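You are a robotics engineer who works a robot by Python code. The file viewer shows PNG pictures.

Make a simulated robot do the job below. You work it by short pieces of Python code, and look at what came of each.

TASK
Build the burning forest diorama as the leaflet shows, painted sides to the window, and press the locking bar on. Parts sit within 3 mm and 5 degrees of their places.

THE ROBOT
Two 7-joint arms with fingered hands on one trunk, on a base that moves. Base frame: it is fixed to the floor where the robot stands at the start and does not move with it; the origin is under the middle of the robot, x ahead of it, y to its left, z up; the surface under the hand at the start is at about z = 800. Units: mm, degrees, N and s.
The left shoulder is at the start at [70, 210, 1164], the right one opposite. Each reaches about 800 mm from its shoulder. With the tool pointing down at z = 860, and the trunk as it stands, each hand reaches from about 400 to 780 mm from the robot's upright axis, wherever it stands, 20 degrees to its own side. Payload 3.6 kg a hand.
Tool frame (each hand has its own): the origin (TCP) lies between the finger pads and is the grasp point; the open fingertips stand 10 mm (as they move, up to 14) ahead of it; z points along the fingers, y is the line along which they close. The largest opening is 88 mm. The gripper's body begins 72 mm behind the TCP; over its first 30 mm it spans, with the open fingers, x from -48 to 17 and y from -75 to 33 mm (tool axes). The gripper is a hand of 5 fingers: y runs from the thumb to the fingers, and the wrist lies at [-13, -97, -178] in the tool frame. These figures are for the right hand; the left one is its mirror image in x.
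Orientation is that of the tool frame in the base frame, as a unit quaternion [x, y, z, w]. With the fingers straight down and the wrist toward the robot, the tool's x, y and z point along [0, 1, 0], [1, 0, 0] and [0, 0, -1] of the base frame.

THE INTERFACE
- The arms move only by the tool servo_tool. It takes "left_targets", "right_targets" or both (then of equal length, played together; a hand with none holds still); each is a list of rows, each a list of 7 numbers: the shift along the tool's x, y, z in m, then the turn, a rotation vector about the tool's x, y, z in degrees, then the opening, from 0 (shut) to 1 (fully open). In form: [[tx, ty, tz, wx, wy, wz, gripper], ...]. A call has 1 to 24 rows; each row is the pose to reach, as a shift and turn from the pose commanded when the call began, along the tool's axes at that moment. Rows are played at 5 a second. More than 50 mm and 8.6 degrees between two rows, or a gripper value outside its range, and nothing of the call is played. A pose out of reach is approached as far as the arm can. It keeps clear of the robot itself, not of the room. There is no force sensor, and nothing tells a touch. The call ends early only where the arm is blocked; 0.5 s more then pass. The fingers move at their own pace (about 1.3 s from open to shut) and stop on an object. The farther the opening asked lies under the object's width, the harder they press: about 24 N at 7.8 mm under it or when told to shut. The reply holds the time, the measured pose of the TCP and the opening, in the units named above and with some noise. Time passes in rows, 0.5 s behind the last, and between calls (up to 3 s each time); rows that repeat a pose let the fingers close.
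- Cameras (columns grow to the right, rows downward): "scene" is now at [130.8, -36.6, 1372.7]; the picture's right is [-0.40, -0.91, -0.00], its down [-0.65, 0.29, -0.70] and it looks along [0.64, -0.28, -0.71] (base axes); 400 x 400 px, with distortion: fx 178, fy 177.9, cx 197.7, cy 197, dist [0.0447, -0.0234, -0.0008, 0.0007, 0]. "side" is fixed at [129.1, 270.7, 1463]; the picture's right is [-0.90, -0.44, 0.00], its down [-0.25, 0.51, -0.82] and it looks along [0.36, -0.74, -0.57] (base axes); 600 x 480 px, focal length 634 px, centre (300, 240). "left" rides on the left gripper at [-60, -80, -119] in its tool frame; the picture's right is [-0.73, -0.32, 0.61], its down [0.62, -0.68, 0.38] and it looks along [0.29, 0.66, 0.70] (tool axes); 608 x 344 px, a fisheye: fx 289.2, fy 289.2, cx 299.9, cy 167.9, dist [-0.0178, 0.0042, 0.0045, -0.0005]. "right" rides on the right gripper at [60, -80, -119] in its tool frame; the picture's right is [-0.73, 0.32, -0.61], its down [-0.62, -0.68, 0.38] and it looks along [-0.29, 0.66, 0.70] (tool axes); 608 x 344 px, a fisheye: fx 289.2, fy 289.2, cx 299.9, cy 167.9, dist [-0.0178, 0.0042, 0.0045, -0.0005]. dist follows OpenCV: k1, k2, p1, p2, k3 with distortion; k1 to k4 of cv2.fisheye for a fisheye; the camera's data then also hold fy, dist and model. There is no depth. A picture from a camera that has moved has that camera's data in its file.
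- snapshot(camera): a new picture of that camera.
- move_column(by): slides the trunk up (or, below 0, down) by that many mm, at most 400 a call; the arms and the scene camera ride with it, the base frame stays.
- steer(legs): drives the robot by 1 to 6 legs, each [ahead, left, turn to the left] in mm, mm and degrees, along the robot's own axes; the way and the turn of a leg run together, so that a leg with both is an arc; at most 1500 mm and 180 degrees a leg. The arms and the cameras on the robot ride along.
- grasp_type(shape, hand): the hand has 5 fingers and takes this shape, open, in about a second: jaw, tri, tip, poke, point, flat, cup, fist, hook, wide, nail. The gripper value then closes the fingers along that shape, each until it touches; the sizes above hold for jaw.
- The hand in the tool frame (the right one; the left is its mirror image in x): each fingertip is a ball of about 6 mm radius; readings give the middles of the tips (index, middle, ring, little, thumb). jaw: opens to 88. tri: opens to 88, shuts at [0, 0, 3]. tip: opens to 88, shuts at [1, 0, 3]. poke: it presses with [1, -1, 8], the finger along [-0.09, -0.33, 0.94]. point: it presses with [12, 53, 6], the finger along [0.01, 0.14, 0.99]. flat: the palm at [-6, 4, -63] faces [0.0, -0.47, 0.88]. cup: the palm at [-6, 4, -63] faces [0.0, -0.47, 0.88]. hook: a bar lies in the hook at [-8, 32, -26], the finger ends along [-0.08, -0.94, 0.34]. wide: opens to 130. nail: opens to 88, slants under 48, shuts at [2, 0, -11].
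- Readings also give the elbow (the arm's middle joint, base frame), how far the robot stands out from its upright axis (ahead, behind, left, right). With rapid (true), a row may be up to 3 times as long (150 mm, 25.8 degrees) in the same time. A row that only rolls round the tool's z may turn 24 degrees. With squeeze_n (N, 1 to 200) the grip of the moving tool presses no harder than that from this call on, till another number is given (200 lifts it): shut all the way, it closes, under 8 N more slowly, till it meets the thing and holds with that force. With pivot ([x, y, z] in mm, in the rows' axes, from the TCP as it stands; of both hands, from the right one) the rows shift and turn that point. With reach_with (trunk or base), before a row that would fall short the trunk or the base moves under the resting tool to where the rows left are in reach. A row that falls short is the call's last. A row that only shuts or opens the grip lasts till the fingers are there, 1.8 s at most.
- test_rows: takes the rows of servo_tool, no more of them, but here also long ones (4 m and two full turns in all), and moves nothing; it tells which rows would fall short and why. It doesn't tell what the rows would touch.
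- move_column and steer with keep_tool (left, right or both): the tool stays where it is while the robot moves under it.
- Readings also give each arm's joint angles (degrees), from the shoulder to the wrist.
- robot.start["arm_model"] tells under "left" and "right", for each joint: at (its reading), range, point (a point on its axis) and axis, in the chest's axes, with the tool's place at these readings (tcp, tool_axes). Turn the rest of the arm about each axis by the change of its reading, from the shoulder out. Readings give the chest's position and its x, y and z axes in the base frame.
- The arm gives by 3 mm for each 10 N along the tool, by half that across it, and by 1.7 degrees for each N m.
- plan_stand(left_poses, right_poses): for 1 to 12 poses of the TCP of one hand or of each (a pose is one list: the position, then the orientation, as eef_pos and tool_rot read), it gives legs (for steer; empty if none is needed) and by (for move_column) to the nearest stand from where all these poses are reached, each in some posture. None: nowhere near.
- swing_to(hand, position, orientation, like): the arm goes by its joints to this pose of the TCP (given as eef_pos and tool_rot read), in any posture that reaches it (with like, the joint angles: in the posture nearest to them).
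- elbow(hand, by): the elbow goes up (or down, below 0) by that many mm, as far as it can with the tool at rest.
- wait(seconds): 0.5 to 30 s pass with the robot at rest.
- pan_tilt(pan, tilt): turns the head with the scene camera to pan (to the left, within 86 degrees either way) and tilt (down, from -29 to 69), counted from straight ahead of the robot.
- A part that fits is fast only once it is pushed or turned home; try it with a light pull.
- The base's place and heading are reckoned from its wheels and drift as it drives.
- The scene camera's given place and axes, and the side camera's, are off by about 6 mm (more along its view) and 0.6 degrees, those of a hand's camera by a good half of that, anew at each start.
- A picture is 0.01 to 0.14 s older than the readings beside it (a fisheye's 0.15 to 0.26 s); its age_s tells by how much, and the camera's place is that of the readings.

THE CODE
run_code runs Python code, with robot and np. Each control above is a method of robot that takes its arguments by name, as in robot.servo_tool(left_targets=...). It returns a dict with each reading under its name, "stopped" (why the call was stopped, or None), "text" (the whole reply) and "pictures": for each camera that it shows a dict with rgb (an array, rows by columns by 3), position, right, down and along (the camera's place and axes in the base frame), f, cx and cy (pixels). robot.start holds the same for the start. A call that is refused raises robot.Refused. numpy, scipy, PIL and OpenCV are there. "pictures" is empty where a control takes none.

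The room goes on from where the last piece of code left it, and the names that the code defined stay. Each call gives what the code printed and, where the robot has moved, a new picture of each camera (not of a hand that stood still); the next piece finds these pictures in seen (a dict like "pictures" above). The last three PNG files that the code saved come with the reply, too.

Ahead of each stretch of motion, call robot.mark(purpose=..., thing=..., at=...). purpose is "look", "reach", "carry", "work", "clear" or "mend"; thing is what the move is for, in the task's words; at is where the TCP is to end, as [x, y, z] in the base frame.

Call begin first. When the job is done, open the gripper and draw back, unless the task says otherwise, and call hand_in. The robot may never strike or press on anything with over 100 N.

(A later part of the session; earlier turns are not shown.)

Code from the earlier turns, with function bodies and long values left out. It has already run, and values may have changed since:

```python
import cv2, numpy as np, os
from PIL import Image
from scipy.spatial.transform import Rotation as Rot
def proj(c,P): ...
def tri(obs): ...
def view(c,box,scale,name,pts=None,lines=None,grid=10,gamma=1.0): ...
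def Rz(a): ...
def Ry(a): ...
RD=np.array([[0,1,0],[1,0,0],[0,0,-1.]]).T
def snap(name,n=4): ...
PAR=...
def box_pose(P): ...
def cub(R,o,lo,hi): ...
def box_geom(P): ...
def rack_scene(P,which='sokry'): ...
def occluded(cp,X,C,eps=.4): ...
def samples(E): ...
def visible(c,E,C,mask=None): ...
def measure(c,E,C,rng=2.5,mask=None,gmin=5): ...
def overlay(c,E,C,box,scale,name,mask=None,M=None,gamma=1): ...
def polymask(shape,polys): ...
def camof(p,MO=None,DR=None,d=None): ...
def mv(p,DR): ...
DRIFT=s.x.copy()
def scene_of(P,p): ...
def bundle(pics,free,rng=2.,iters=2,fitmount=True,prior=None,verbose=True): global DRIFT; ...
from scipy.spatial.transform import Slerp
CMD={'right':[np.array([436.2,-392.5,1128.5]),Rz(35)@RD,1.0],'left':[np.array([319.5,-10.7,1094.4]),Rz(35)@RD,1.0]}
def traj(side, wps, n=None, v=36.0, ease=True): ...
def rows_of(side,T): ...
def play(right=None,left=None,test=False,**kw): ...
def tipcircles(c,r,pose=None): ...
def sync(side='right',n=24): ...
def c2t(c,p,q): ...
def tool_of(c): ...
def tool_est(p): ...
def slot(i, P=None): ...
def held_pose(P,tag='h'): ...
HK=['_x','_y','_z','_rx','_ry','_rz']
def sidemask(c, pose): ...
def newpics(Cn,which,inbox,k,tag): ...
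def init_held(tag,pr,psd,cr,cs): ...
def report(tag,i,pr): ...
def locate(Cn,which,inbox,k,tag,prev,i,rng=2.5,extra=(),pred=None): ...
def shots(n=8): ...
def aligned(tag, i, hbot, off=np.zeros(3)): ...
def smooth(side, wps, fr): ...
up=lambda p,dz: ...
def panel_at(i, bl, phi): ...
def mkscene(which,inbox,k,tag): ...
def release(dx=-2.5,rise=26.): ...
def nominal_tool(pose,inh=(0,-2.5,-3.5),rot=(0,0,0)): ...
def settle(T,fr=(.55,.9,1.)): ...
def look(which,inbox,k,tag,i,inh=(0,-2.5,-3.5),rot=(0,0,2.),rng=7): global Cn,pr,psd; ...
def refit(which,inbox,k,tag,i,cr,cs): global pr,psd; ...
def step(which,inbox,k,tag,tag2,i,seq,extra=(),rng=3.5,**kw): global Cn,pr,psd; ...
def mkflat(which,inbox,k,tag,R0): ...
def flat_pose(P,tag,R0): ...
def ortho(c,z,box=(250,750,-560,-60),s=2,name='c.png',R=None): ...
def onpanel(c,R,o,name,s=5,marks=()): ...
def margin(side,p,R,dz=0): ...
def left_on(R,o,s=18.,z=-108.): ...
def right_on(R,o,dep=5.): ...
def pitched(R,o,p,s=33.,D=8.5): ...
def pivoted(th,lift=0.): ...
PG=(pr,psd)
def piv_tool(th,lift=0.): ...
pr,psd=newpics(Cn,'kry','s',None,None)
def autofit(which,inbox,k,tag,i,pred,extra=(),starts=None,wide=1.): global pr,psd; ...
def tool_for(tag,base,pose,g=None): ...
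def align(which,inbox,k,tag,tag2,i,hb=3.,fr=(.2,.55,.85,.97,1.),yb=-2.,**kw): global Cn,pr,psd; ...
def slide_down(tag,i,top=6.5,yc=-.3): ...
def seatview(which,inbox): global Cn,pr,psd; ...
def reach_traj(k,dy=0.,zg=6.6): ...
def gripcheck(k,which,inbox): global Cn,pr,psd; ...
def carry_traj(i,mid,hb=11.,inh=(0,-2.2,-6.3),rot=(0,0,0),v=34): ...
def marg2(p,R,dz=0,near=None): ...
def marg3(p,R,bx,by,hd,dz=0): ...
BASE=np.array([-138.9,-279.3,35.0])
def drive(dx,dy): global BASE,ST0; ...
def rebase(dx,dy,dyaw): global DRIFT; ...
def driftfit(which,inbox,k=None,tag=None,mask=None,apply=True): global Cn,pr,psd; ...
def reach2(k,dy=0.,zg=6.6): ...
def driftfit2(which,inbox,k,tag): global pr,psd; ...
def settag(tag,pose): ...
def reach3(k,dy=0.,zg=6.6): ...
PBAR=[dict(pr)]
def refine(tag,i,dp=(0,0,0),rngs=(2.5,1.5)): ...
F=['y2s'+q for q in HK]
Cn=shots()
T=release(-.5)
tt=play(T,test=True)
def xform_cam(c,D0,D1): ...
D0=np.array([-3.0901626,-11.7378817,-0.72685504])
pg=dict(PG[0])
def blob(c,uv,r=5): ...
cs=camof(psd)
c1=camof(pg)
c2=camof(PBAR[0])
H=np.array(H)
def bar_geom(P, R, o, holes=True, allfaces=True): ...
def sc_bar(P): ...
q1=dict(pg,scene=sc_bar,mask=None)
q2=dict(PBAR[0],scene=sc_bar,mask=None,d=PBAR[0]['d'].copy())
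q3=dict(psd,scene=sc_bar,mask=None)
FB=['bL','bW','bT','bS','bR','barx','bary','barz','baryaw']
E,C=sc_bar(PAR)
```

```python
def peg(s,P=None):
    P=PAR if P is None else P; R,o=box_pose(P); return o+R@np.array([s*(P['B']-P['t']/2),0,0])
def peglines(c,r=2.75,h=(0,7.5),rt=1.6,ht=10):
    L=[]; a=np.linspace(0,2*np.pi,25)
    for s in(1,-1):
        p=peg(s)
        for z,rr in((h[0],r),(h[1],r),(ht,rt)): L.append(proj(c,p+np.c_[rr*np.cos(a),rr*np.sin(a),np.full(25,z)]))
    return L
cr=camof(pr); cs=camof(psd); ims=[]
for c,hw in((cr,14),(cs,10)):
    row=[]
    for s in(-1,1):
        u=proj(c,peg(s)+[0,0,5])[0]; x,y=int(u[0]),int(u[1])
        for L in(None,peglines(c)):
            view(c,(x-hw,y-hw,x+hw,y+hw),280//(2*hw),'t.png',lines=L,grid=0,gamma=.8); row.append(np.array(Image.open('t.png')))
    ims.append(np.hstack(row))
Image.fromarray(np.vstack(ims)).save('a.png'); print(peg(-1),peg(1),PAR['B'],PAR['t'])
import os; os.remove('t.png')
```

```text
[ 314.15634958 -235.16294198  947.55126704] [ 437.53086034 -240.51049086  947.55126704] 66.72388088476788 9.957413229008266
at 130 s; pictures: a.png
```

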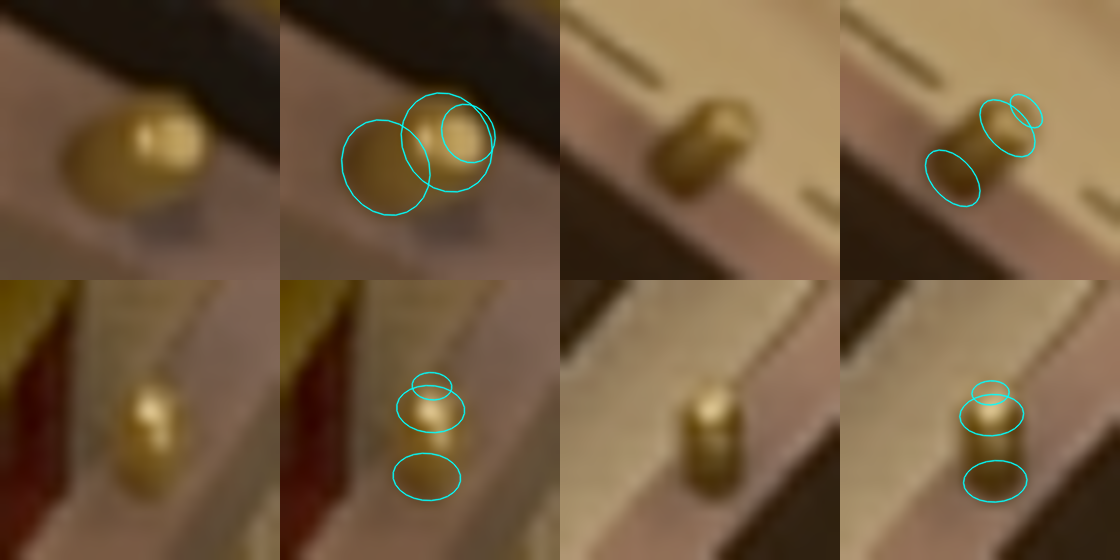

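```python
te,Re=tool_est(pr); cs=camof(psd)
def sph(c,X,r):
    d=X-np.array(c['position']); d/=np.linalg.norm(d); a=np.cross(d,[0,0,1.]); a/=np.linalg.norm(a); b=np.cross(d,a); t=np.linspace(0,2*np.pi,33)[:,None]
    return proj(c,X+r*(a*np.cos(t)+b*np.sin(t)))
L=[sph(cs,te+Re@np.array(q,float),r) for q,r in (([64,-88,-128],20),([-13,-97,-178],55),([-10,-60,-120],45))]
view(Cn['side'],(290,120,520,380),4,'a.png',lines=L,gamma=.8)
sc_=snap('scene',8); view(sc_,(180,140,400,290),5,'b.png')
view(Cn['right'],(330,230,500,344),6,'c.png')
```

```text
at 130 s; pictures: a.png, b.png, c.png
```

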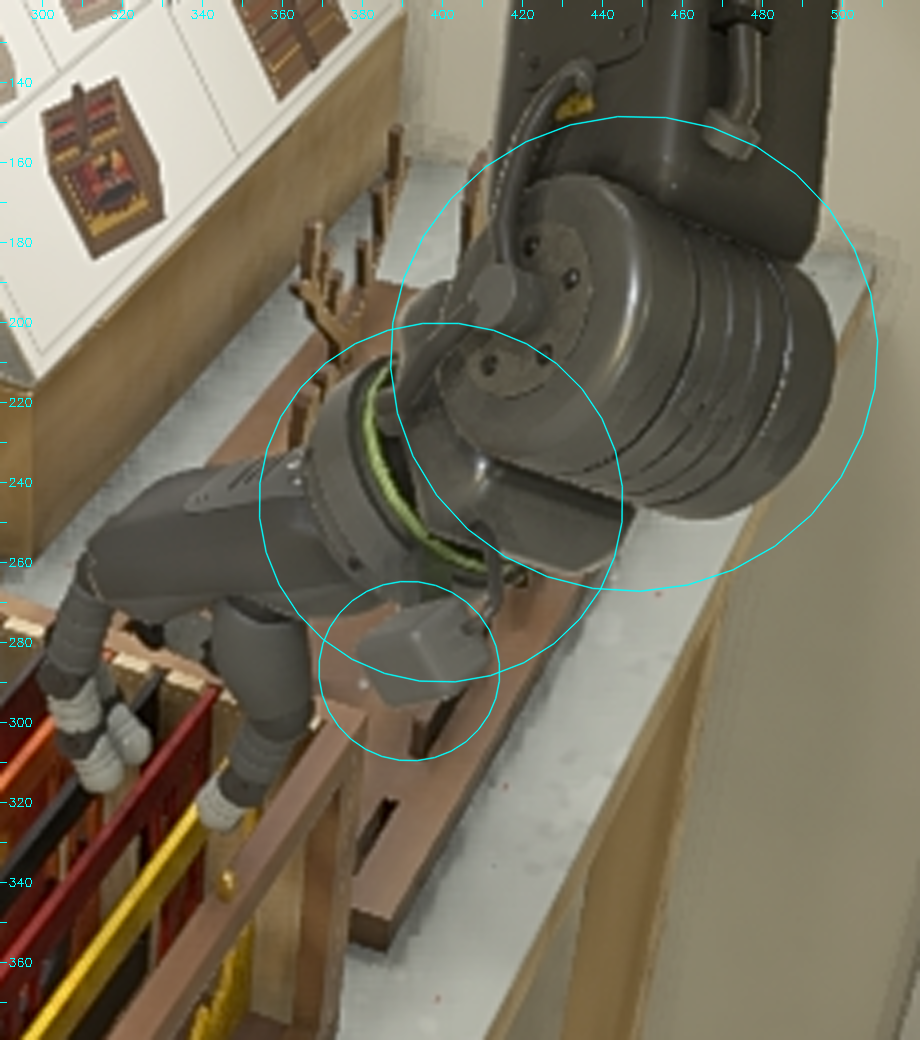

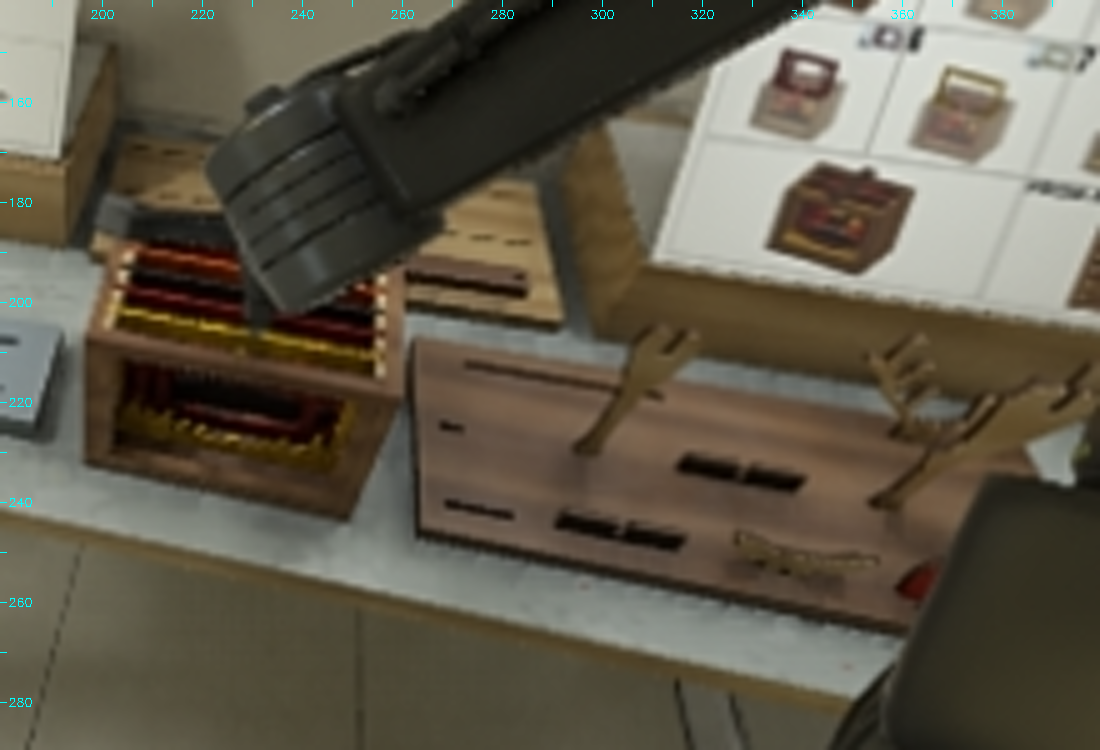

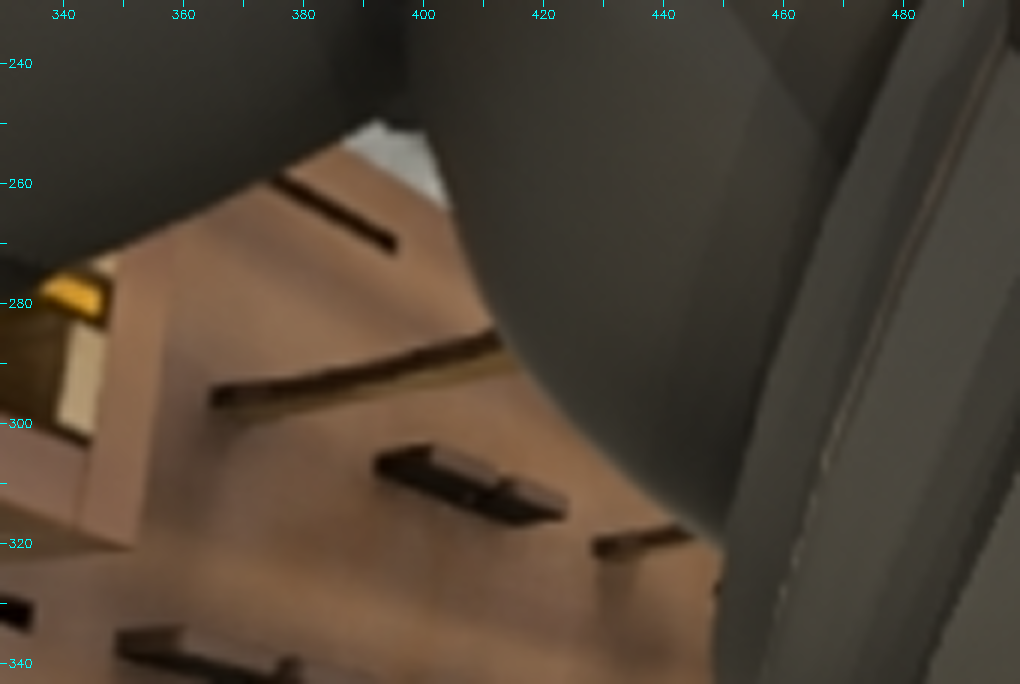

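```python
csn=camof(dict(c=sc_,cam='scene',moved=1,d=np.zeros(6)))
print('leg base',tri([(cs,(360.5,289)),(csn,(296,229.5)),(camof(pr),(365.5,296.5))]))
print('leg top',tri([(cs,(365,216)),(csn,(311,205))]),tri([(cs,(369.5,212)),(csn,(318.5,206.5))]))
print('leaflet corner',tri([(cs,(299.5,214)),(csn,(310,192.5))]),'stand corner',tri([(cs,(297,260)),(csn,(299,206.5))]))
print('rack corner',tri([(cs,(288,261.5)),(csn,(291.5,203.5))]))
Rbar=Rz(PAR['baryaw'])@RD; tb=np.array([PAR['barx']+.8,PAR['bary']+.3,833.])
for n,(p,R) in {'bar':(tb,Rbar),'bar up':(up(tb,60),Rbar),'on':([376,-238,958],Rz(87.5)@RD),'on up':([376,-238,990],Rz(87.5)@RD),'front':([314,-235,968],Rz(87.5)@RD),'rear':([437.5,-240.5,968],Rz(87.5)@RD),'front0':([314,-235,968],RD),'front45':([314,-235,968],Rz(45)@RD),'other':([376,-238,958],Rz(-92.5)@RD)}.items(): print(n,marg3(p,R,*BASE))
```

```text
leg base (array([ 388.72488941, -488.77015842,  819.73014477]), [array([-0.8, -1.4]), array([-0.6,  0.8]), array([ 0.7, -0.3])])
leg top (array([ 384.66724127, -479.64568563,  959.61642505]), [array([0.3, 0.7]), array([ 0.2, -0.3])]) (array([ 386.31152575, -502.36100073,  954.65787904]), [array([-0. , -0.1]), array([-0.,  0.])])
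leaflet corner (array([ 515.967169  , -532.23206849,  897.70672354]), [array([0.2, 0.5]), array([ 0.2, -0.2])]) stand corner (array([ 519.59496713, -527.51836504,  809.58635323]), [array([-0.5, -1.3]), array([-0.3,  0.5])])
rack corner (array([ 519.23620205, -494.81991891,  824.66620687]), [array([0.1, 0.4]), array([ 0.1, -0.1])])
bar (np.float64(7.95962062146765), array([-58., 129.,   0.,  87.,  46., -18., 112.]))
bar up (np.float64(22.18877462704802), array([-44., 123.,  -0.,  92.,  64., -25.,  87.]))
on (np.float64(30.95462854029546), array([-34., 116.,  14., 112., 131., -30., -43.]))
on up (np.float64(31.579326884299675), array([-29., 115.,  15., 112., 129., -36., -40.]))
front (np.float64(17.406562569939496), array([-21., 127.,  -2., 127., 142., -17., -47.]))
rear (np.float64(24.577274643335386), array([-41., 122.,  18.,  96., -30.,  36., 119.]))
front0 (np.float64(3.0198246821680073), array([-34., 142.,  19., 141.,  60., -61., 132.]))
front45 (np.float64(4.080586432535114), array([-21., 141.,  -3., 140.,  31., -24., 107.]))
other (np.float64(-5.6233294557823115), array([-54., 153.,  29.,  97., 117., -87., 169.]))
at 130 s; pictures: none, as the robot has not moved
```

```python
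robot.mark(purpose='reach',thing='locking bar',at=[551,-402,833])
Rbar=Rz(PAR['baryaw'])@RD; tb=np.array([PAR['barx']+.8,PAR['bary']+.4,833.3]); R0=CMD['right'][1]
Rm=Slerp([0,1],Rot.from_matrix([R0,Rbar]))(.45).as_matrix()
T=traj('right',[(np.array([420,-303,982.]),Rm,.38),(np.array([508,-370,962.]),Rbar,.46),(np.array([547.5,-399,897.]),Rbar,.46),(up(tb,26),Rbar,.46),(tb,Rbar,.44)],v=36)
T=settle(T,(.75,1.))+[(tb,Rbar,.22)]
for p,R,g in T: print(np.round(p,1),round(g,3))
tt=play(T,test=True); print(tt[:300])
if 'every row' in tt:
    play(T,squeeze_n=14); Cn=shots(); view(Cn['right'],(120,100,440,344),3,'a.png'); view(Cn['side'],(190,200,330,340),7,'b.png')
```

```text
[ 344.6 -248.7  977. ] 0.258
[ 357.7 -258.   979. ] 0.279
[ 379.4 -273.4  981.1] 0.314
[ 405.6 -292.4  981.9] 0.356
[ 431.8 -311.8  981.6] 0.39
[ 459.2 -332.7  977.9] 0.413
[ 485.5 -352.9  971.1] 0.437
[ 507.8 -369.9  962.1] 0.46
[ 527.5 -384.3  942.9] 0.46
[ 543.2 -395.8  912.7] 0.46
[ 549.7 -400.7  881.8] 0.46
[ 551.2 -402.   855.3] 0.457
[ 551.2 -402.   839.6] 0.445
[ 551.2 -402.   834.9] 0.44
[ 551.2 -402.   833.3] 0.44
[ 551.2 -402.   833.3] 0.22
every row is in reach
right 
right t 136.0 cmd [ 551.2 -402.   833.3] meas-cmd [ 0.4  1.7 -0.6] [0.08 0.4  0.08] open 19.5 stopped None
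   q [-59.8, 117.5, 14.0, 87.7, 52.6, -27.4, 92.0] chest z 1164.4 tips [[7.2, 14.3, 3.7], [-7.5, 14.7, 3.4], [0.5, -18.5, 2.5]]
at 136 s; pictures: scene, right, side, a.png, b.png
```

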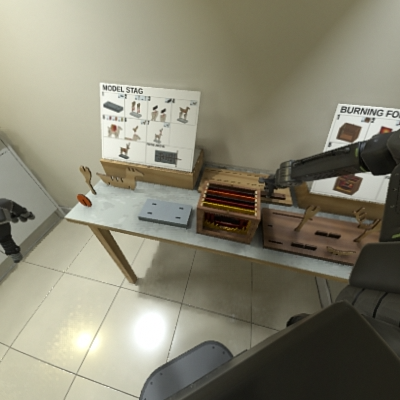

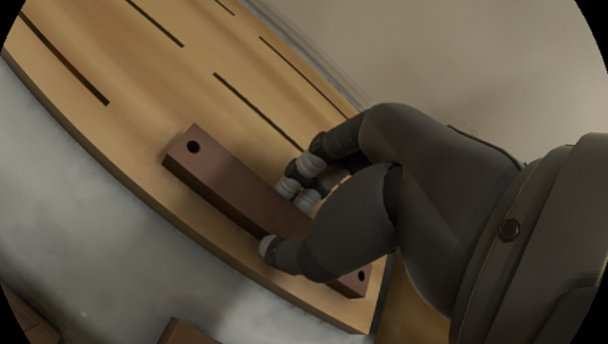

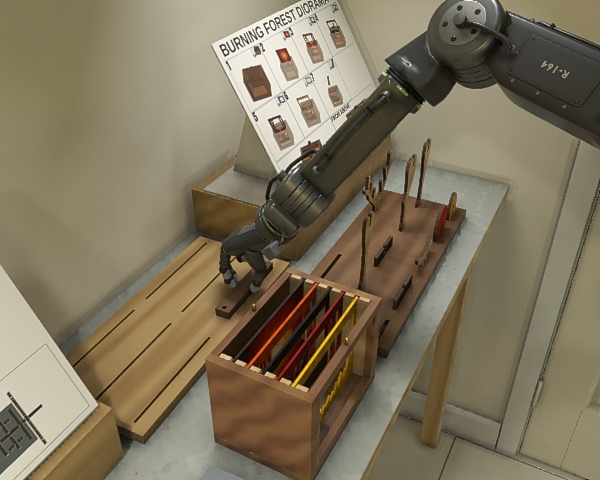

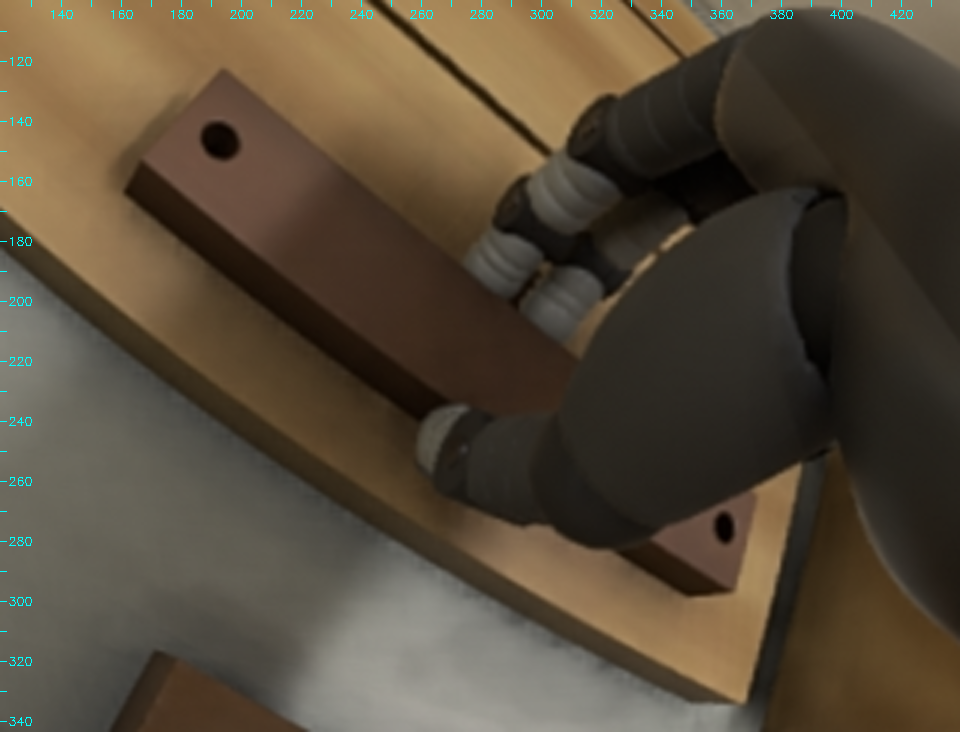

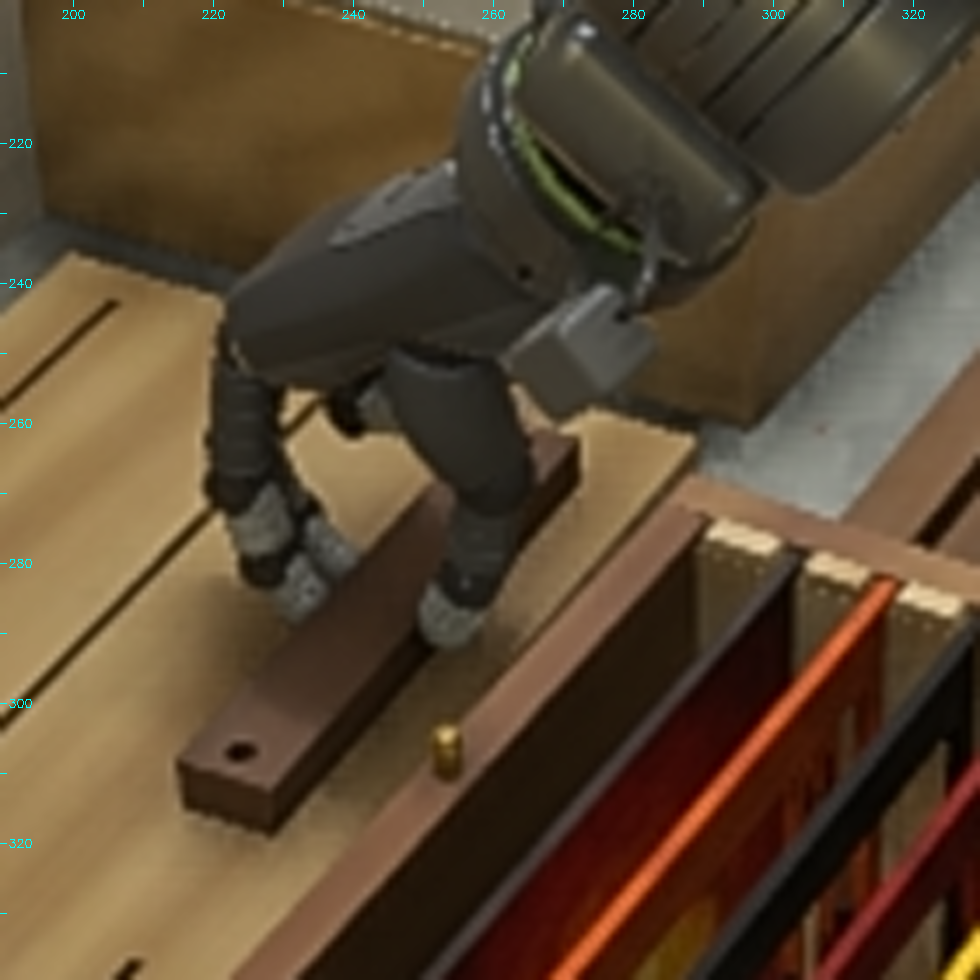

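```python
MRB=polymask((344,608),[(268,186),(282,160),(305,132),(356,105),(380,98),(608,98),(608,344),(445,344),(395,258),(340,282),(318,288),(285,278),(255,258),(255,236),(272,231),(303,233),(310,218),(292,204)])
def sc_held(tag,inbox='sokry'):
    def sc(P):
        E,C=mkscene('',inbox,None,None)(P); e,c=bar_geom(P,*held_pose(P,tag)); return E+e,C+c
    return sc
def handmask(c,pose):
    p,R=pose; m=np.zeros((480,600),np.uint8)
    for q,rad in [([0,-18,2],9),([0,-24,-12],11),([0,-30,-35],15),([0,-30,-60],20),([7,15,3],9),([-7,15,3],9),([7,24,-10],11),([-7,24,-10],11),([7,30,-28],12),([-7,30,-28],12),([0,24,-55],22),([-25,-7,-48],14),([-10,-10,-70],35),([-10,-50,-110],50),([62,-86,-127],20),([-13,-97,-178],60)]:
        X=p+R@np.array(q,float); uv=proj(c,X)[0]; cv2.circle(m,(int(uv[0]),int(uv[1])),int(rad*c['f']/np.linalg.norm(X-c['position']))+1,1,-1)
    return (m>0)
def barpics(tag):
    pr=dict(c=Cn['right'],cam='right',moved=1,mask=MRB,scene=sc_held(tag),d=np.zeros(6))
    psd=dict(c=Cn['side'],cam='side',moved=1,scene=sc_held(tag),d=np.zeros(6)); psd['mask']=handmask(camof(psd),tool_of(Cn['right']))
    return pr,psd
def intool(tag,pr):
    R,o=held_pose(PAR,tag); te,Re=tool_est(pr); return Re.T@R,Re.T@(o-te)
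settag('b0',(Rz(PAR['baryaw']),np.array([PAR['barx']-1,PAR['bary'],PAR['barz']])))
pr,psd=barpics('b0'); F=['b0'+q for q in HK]
for rg in(6,4,2): bundle([pr,psd],F,rg,2,fitmount=False,verbose=False)
bundle([pr,psd,q1,q2,q3],F+FB,1.5,2,fitmount=False)
Ri,oi=intool('b0',pr); print('in tool',np.round(oi,1),np.round(np.degrees(Rot.from_matrix(RD@Ri).as_rotvec()),2),'tool-cmd',np.round(tool_est(pr)[0]-CMD['right'][0],1))
E,C=pr['scene'](PAR); overlay(camof(pr),E,C,(140,100,400,320),4,'a.png',pr['mask']); overlay(camof(psd),E,C,(190,200,330,340),7,'b.png',psd['mask'])
```

```text
Traceback (most recent call last):
  File "code110", line 1, in <module>
    MRB=polymask((344,608),[(268,186),(282,160),(305,132),(356,105),(380,98),(608,98),(608,344),(445,344),(395,258),(340,282),(318,288),(285,278),(255,258),(255,236),(272,231),(303,233),(310,218),(292,204)])
  File "code14", line 86, in polymask
    for p in polys: cv2.fillPoly(m,[np.array(p,np.int32)],1)
                    ~~~~~~~~~~~~^^^^^^^^^^^^^^^^^^^^^^^^^^^^
cv2.error: OpenCV(4.12.0) /io/opencv/modules/imgproc/src/drawing.cpp:2426: error: (-215:Assertion failed) p.checkVector(2, CV_32S) > 0 in function 'fillPoly'
at 136 s; pictures: none, as the robot has not moved
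```

```python
MRB=polymask((344,608),[[(268,186),(282,160),(305,132),(356,105),(380,98),(608,98),(608,344),(445,344),(395,258),(340,282),(318,288),(285,278),(255,258),(255,236),(272,231),(303,233),(310,218),(292,204)]])
def sc_held(tag,inbox='sokry'):
    def sc(P):
        E,C=mkscene('',inbox,None,None)(P); e,c=bar_geom(P,*held_pose(P,tag)); return E+e,C+c
    return sc
def handmask(c,pose):
    p,R=pose; m=np.zeros((480,600),np.uint8)
    for q,rad in [([0,-18,2],9),([0,-24,-12],11),([0,-30,-35],15),([0,-30,-60],20),([7,15,3],9),([-7,15,3],9),([7,24,-10],11),([-7,24,-10],11),([7,30,-28],12),([-7,30,-28],12),([0,24,-55],22),([-25,-7,-48],14),([-10,-10,-70],35),([-10,-50,-110],50),([62,-86,-127],20),([-13,-97,-178],60)]:
        X=p+R@np.array(q,float); uv=proj(c,X)[0]; cv2.circle(m,(int(uv[0]),int(uv[1])),int(rad*c['f']/np.linalg.norm(X-c['position']))+1,1,-1)
    return (m>0)
def barpics(tag):
    pr=dict(c=Cn['right'],cam='right',moved=1,mask=MRB,scene=sc_held(tag),d=np.zeros(6))
    psd=dict(c=Cn['side'],cam='side',moved=1,scene=sc_held(tag),d=np.zeros(6)); psd['mask']=handmask(camof(psd),tool_of(Cn['right']))
    return pr,psd
def intool(tag,pr):
    R,o=held_pose(PAR,tag); te,Re=tool_est(pr); return Re.T@R,Re.T@(o-te)
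settag('b0',(Rz(PAR['baryaw']),np.array([PAR['barx']-1,PAR['bary'],PAR['barz']])))
pr,psd=barpics('b0'); F=['b0'+q for q in HK]
for rg in(6,4,2): bundle([pr,psd],F,rg,2,fitmount=False,verbose=False)
bundle([pr,psd,q1,q2,q3],F+FB,1.5,2,fitmount=False)
Ri,oi=intool('b0',pr); print('in tool',np.round(oi,1),np.round(np.degrees(Rot.from_matrix(RD@Ri).as_rotvec()),2),'tool-cmd',np.round(tool_est(pr)[0]-CMD['right'][0],1))
E,C=pr['scene'](PAR); overlay(camof(pr),E,C,(140,100,400,320),4,'a.png',pr['mask']); overlay(camof(psd),E,C,(190,200,330,340),7,'b.png',psd['mask'])
```

```text
b0_x=549.18(0.42) b0_y=-402.60(0.72) b0_z=833.43(0.59) b0_rx=0.02(0.39) b0_ry=1.01(0.63) b0_rz=-0.24(0.25) bL=139.72(0.53) bW=23.97(0.15) bT=12.98(0.23) bS=123.89(0.50) bR=3.23(0.07) barx=550.37(0.54) bary=-402.28(0.89) barz=834.09(0.80) baryaw=-0.47(0.10)
right 83 med|e| 0.11 [-0.57  0.75 -0.13 -0.04 -0.04 -0.01]
side 288 med|e| 0.10 [-0.  0.  0. -0. -0.  0.]
right 104 med|e| 0.22 [ 0.12 -0.11  0.5  -0.   -0.01  0.03]
right 89 med|e| 0.11 [-0.32  1.03 -0.56 -0.11 -0.05  0.01]
side 128 med|e| 0.10 [-0. -0. -0.  0. -0.  0.]
in tool [-0.7 -1.7 -0.9] [0.04 0.56 0.08] tool-cmd [-0.4  0.  -0.7]
at 136 s; pictures: a.png, b.png
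```

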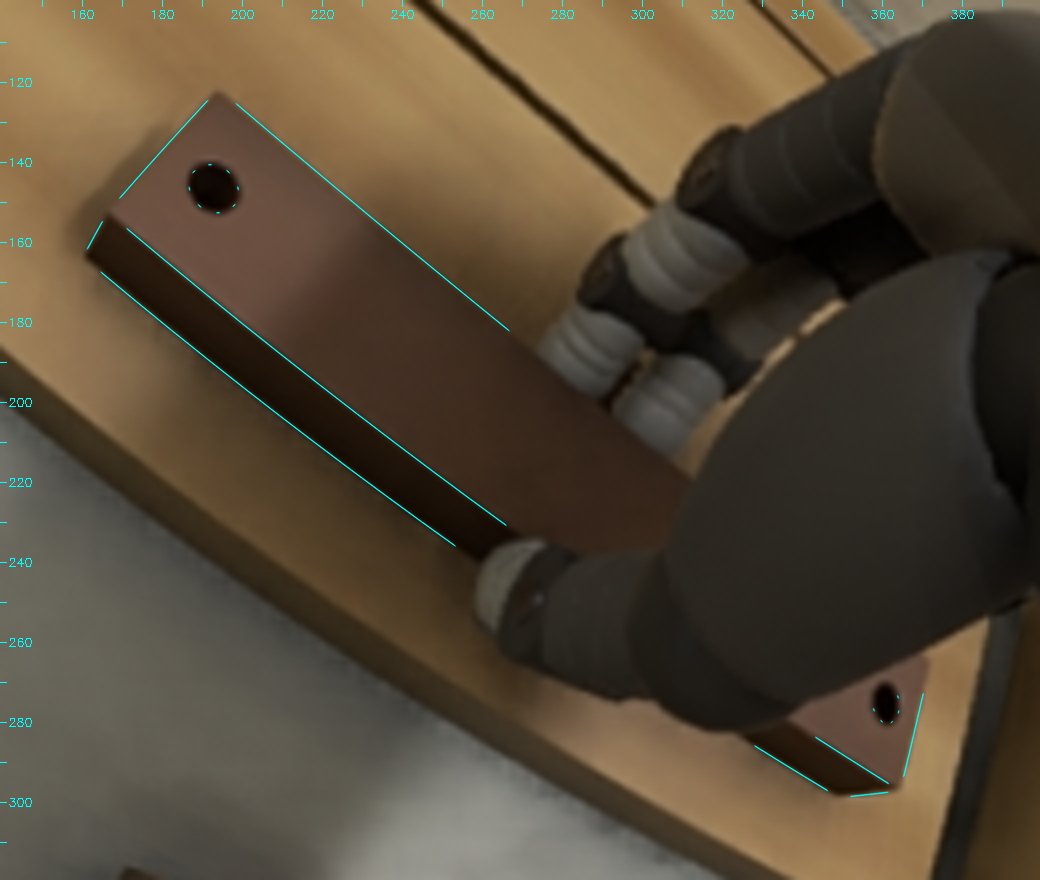

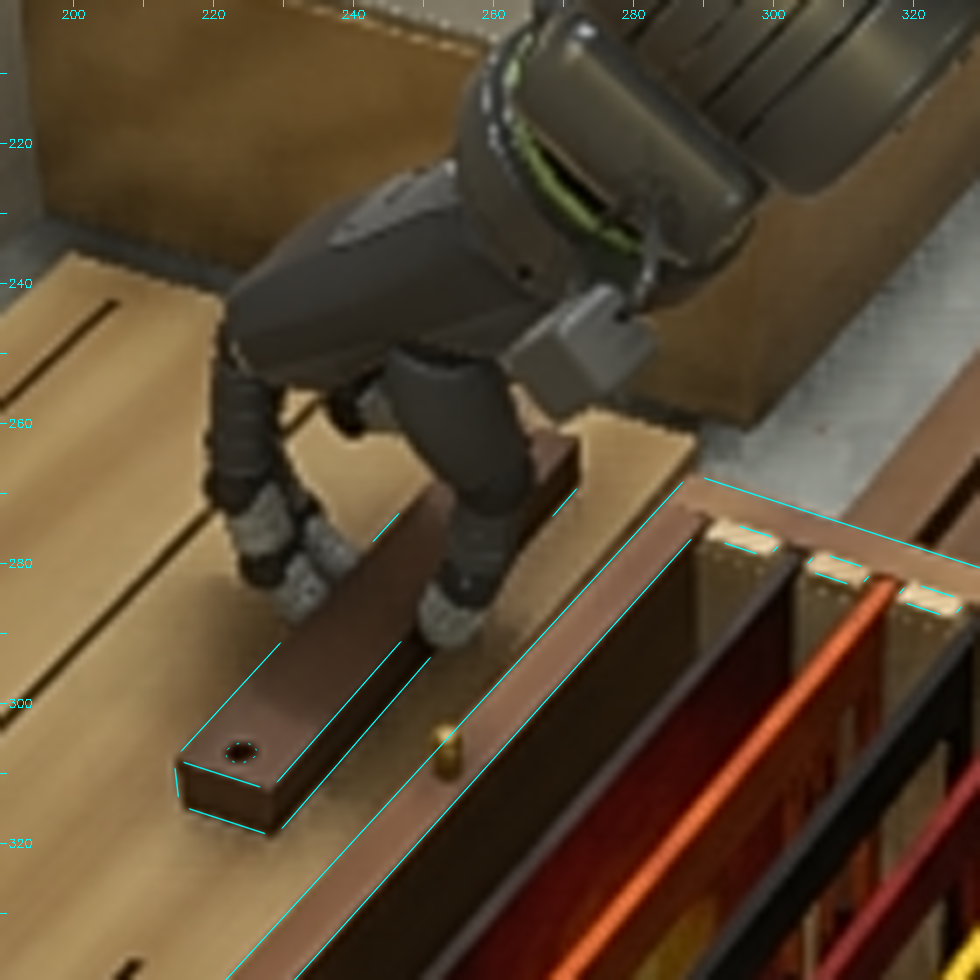

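```python
def bar_at(d=(0,0,0),pitch=0.):
    # bar pose with its underside's middle at d in the box frame; bar +y points to the window
    Rb_,ob=box_pose(PAR); R=Rb_@Ry(pitch)@Rz(90); return R,ob+Rb_@np.array(d,float)+R@np.array([0,0,PAR['bT']])
def tool_from_in(pose,Ri,oi):
    Rt=pose[0]@Ri.T; return pose[1]-Rt@oi,Rt
pe,Re_=tool_from_in(bar_at([0,0,18]),Ri,oi); print(pe)
p0,R0,g=CMD['right']; S_=Slerp([0,1],Rot.from_matrix([R0,Re_])); Rf=lambda f:S_(f).as_matrix()
w=[(up(p0,25),R0,g),(np.array([546,-398,905.]),Rf(.09),g),(np.array([522,-375,968.]),Rf(.33),g),(np.array([455,-307,992.]),Rf(.68),g),(np.array([394,-252,988.]),Rf(.96),g),(pe,Re_,g)]
T=[(up(p0,1.5),R0,g)]+settle(traj('right',w,v=38),(.7,1.))
for p,R,g_ in T: print(np.round(p,1),round(np.degrees(Rot.from_matrix(R@R0.T).magnitude()),1))
tt=play(T,test=True); print(len(T),tt[:300])
def barrep(tag,pr):
    R,o=held_pose(PAR,tag); Rb_,ob=box_pose(PAR)
    for n,s in(('front',1),('rear',-1)): print(n,'hole-peg',np.round(Rb_.T@(o+R@np.array([0,s*PAR['bS']/2,-PAR['bT']])-peg(-s)),2),end='; ')
    Ri,oi=intool(tag,pr); print('\nrot in box',np.round(np.degrees(Rot.from_matrix(Rb_.T@R@Rz(-90)).as_rotvec()),2),'in tool',np.round(oi,1),np.round(np.degrees(Rot.from_matrix(RD@Ri).as_rotvec()),2),'tool-cmd',np.round(tool_est(pr)[0]-CMD['right'][0],1))
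def barfit(tag,Ri,oi,rngs=(5,3,2),mask=None):
    global pr,psd,Cn
    Cn=shots(); pr,psd=barpics(tag); F=[tag+q for q in HK]
    if mask is not None: pr['mask']=mask
    t0_,R0_=tool_of(Cn['right']); settag(tag,(R0_@Ri,t0_+R0_@oi))
    sc0=pr['scene']; pr['scene']=lambda P:([e for e in sc0(P)[0] if not e[0].startswith('bar_')],sc0(P)[1]); bundle([pr],[],3,2,fitmount=False,verbose=False); pr['scene']=sc0
    te,Re=tool_est(pr); settag(tag,(Re@Ri,te+Re@oi))
    for rg in rngs: bundle([pr,psd],F,rg,2,fitmount=False,verbose=False)
    bundle([pr,psd],F,1.5,2,fitmount=False); barrep(tag,pr)
    E,C=pr['scene'](PAR); overlay(camof(pr),E,C,(110,60,430,344),3,'a.png',pr['mask']); overlay(camof(psd),E,C,(200,240,390,410),6,'b.png',psd['mask'])
if 'every row' in tt and len(T)<=24:
    robot.mark(purpose='carry',thing='locking bar',at=[376,-236,963])
    play(T); barfit('b1',Ri,oi)
```

```text
[ 375.21286019 -236.14591792  977.68654515]
[ 551.2 -402.   834.8] 0.0
[ 551.2 -402.   839.2] 0.0
[ 551.2 -402.   851.9] 0.0
[ 550.4 -401.4  873.6] 2.5
[ 546.4 -398.4  902.6] 7.4
[ 541.  -393.6  927.2] 13.6
[ 534.1 -386.9  948.4] 20.0
[ 525.9 -378.8  963.8] 26.3
[ 516.2 -369.2  972.6] 32.6
[ 503.9 -356.6  979.8] 39.0
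[ 489.7 -341.8  985.7] 45.3
[ 474.5 -326.3  989.9] 51.6
[ 459.2 -311.1  991.9] 58.0
[ 444.7 -297.3  991.9] 64.3
[ 430.5 -284.2  991.4] 70.6
[ 415.2 -270.6  990.2] 77.0
[ 400.7 -257.9  988.8] 82.2
[ 388.5 -247.3  986. ] 85.5
[ 379.5 -239.8  980.4] 87.2
[ 376.5 -237.2  978.5] 87.7
[ 375.2 -236.1  977.7] 87.9
21 every row is in reach
right 
right t 140.6 cmd [ 375.2 -236.1  977.7] meas-cmd [2.1 1.3 1.3] [ 0.14  0.39 -0.07] open 20.2 stopped None
   q [-34.3, 110.2, 22.0, 112.6, 123.0, -37.7, -35.7] chest z 1164.4 tips [[7.1, 14.3, 4.3], [-7.5, 14.7, 3.4], [-0.3, -19.4, 1.8]]
b1_x=375.73(0.10) b1_y=-237.01(0.13) b1_z=979.17(0.14) b1_rx=-0.55(0.11) b1_ry=0.62(0.51) b1_rz=86.64(0.09)
right 152 med|e| 0.19 [-1.38 -1.32 -0.99 -0.13  0.04  0.16]
side 286 med|e| 0.14 [-0. -0. -0.  0. -0.  0.]
front hole-peg [-0.22  1.62 18.05]; rear hole-peg [ 0.16 -0.27 19.23]; 
rot in box [-0.63 -0.54 -0.88] in tool [-0.4 -2.  -0.4] [-0.9   1.26 -0.57] tool-cmd [0.2 1.2 1.1]
at 141 s; pictures: scene, right, side, a.png, b.png
```

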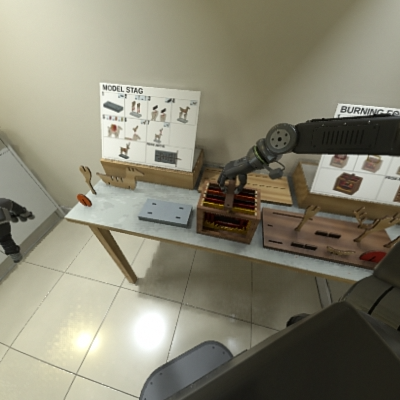

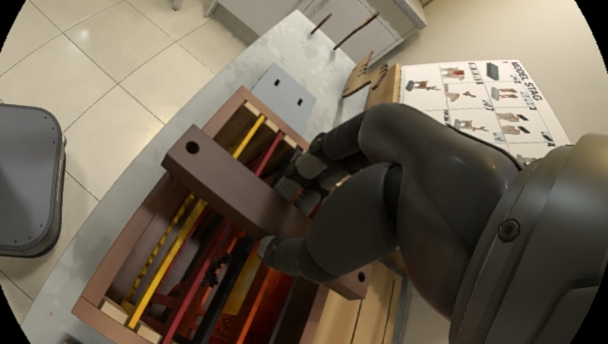

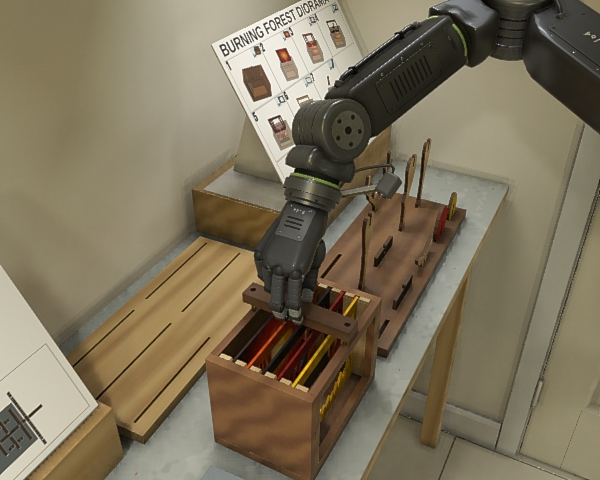

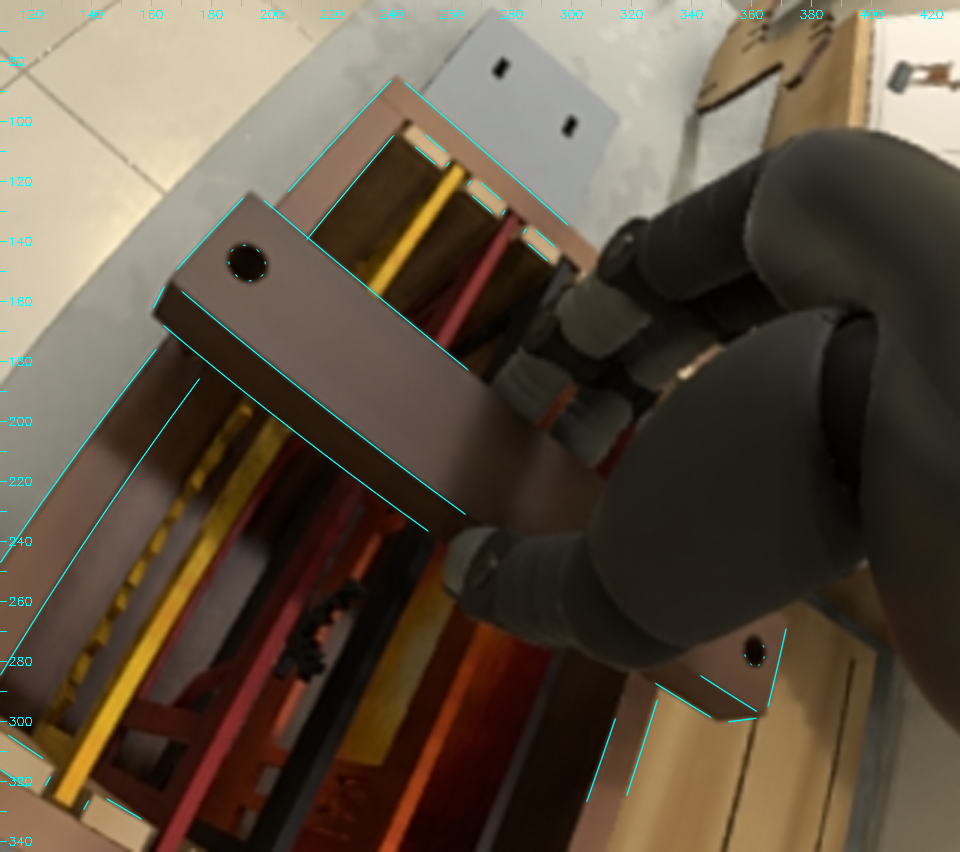

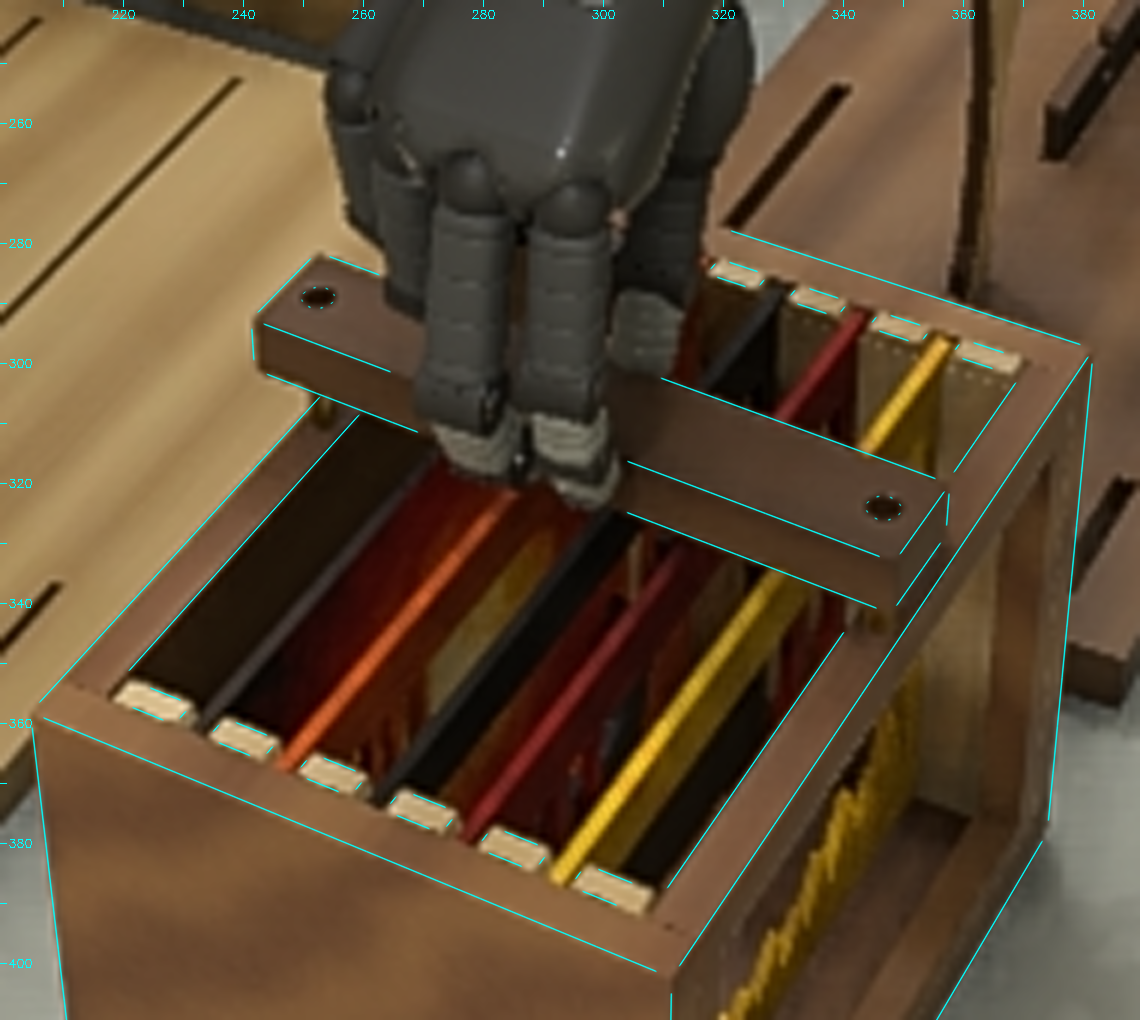

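```python
def barstep(tag,seq):
    base=(CMD['right'][0].copy(),CMD['right'][1].copy())
    T=[tool_for(tag,base,bar_at(d)) for d in seq]; tt=play(T,test=True)
    if 'every row' not in tt: print(tt); return None
    return play(T)
Ri,oi=intool('b1',pr)
barstep('b1',[[0,.2,17],[0,0,14.2],[0,0,12],[0,0,10.2],[0,0,8.5],[0,0,7],[0,0,6],[0,0,5.6]])
barfit('b2',Ri,oi)
```

```text
right t 142.8 cmd [ 375.3 -237.   964.7] meas-cmd [0.3 2.1 0.1] [-0.05  0.2  -0.03] open 20.0 stopped None
   q [-37.2, 109.5, 22.8, 112.1, 123.8, -36.6, -38.8] chest z 1164.4 tips [[7.6, 14.9, 2.6], [-7.8, 14.9, 2.2], [-0.3, -19.4, 1.8]]
b2_x=375.37(0.10) b2_y=-237.64(0.12) b2_z=966.43(0.13) b2_rx=-1.69(0.11) b2_ry=0.19(0.51) b2_rz=87.56(0.09)
right 154 med|e| 0.19 [-1.37 -1.96  0.11  0.06 -0.04  0.06]
side 279 med|e| 0.14 [-0.  0. -0. -0. -0.  0.]
front hole-peg [-0.27  0.07  4.08]; rear hole-peg [0.07 0.19 7.73]; 
rot in box [-0.19 -1.69  0.05] in tool [-0.7 -2.4 -1.3] [-2.23  1.42 -0.82] tool-cmd [-0.6  1.7  0.5]
at 143 s; pictures: scene, right, side, a.png, b.png
```

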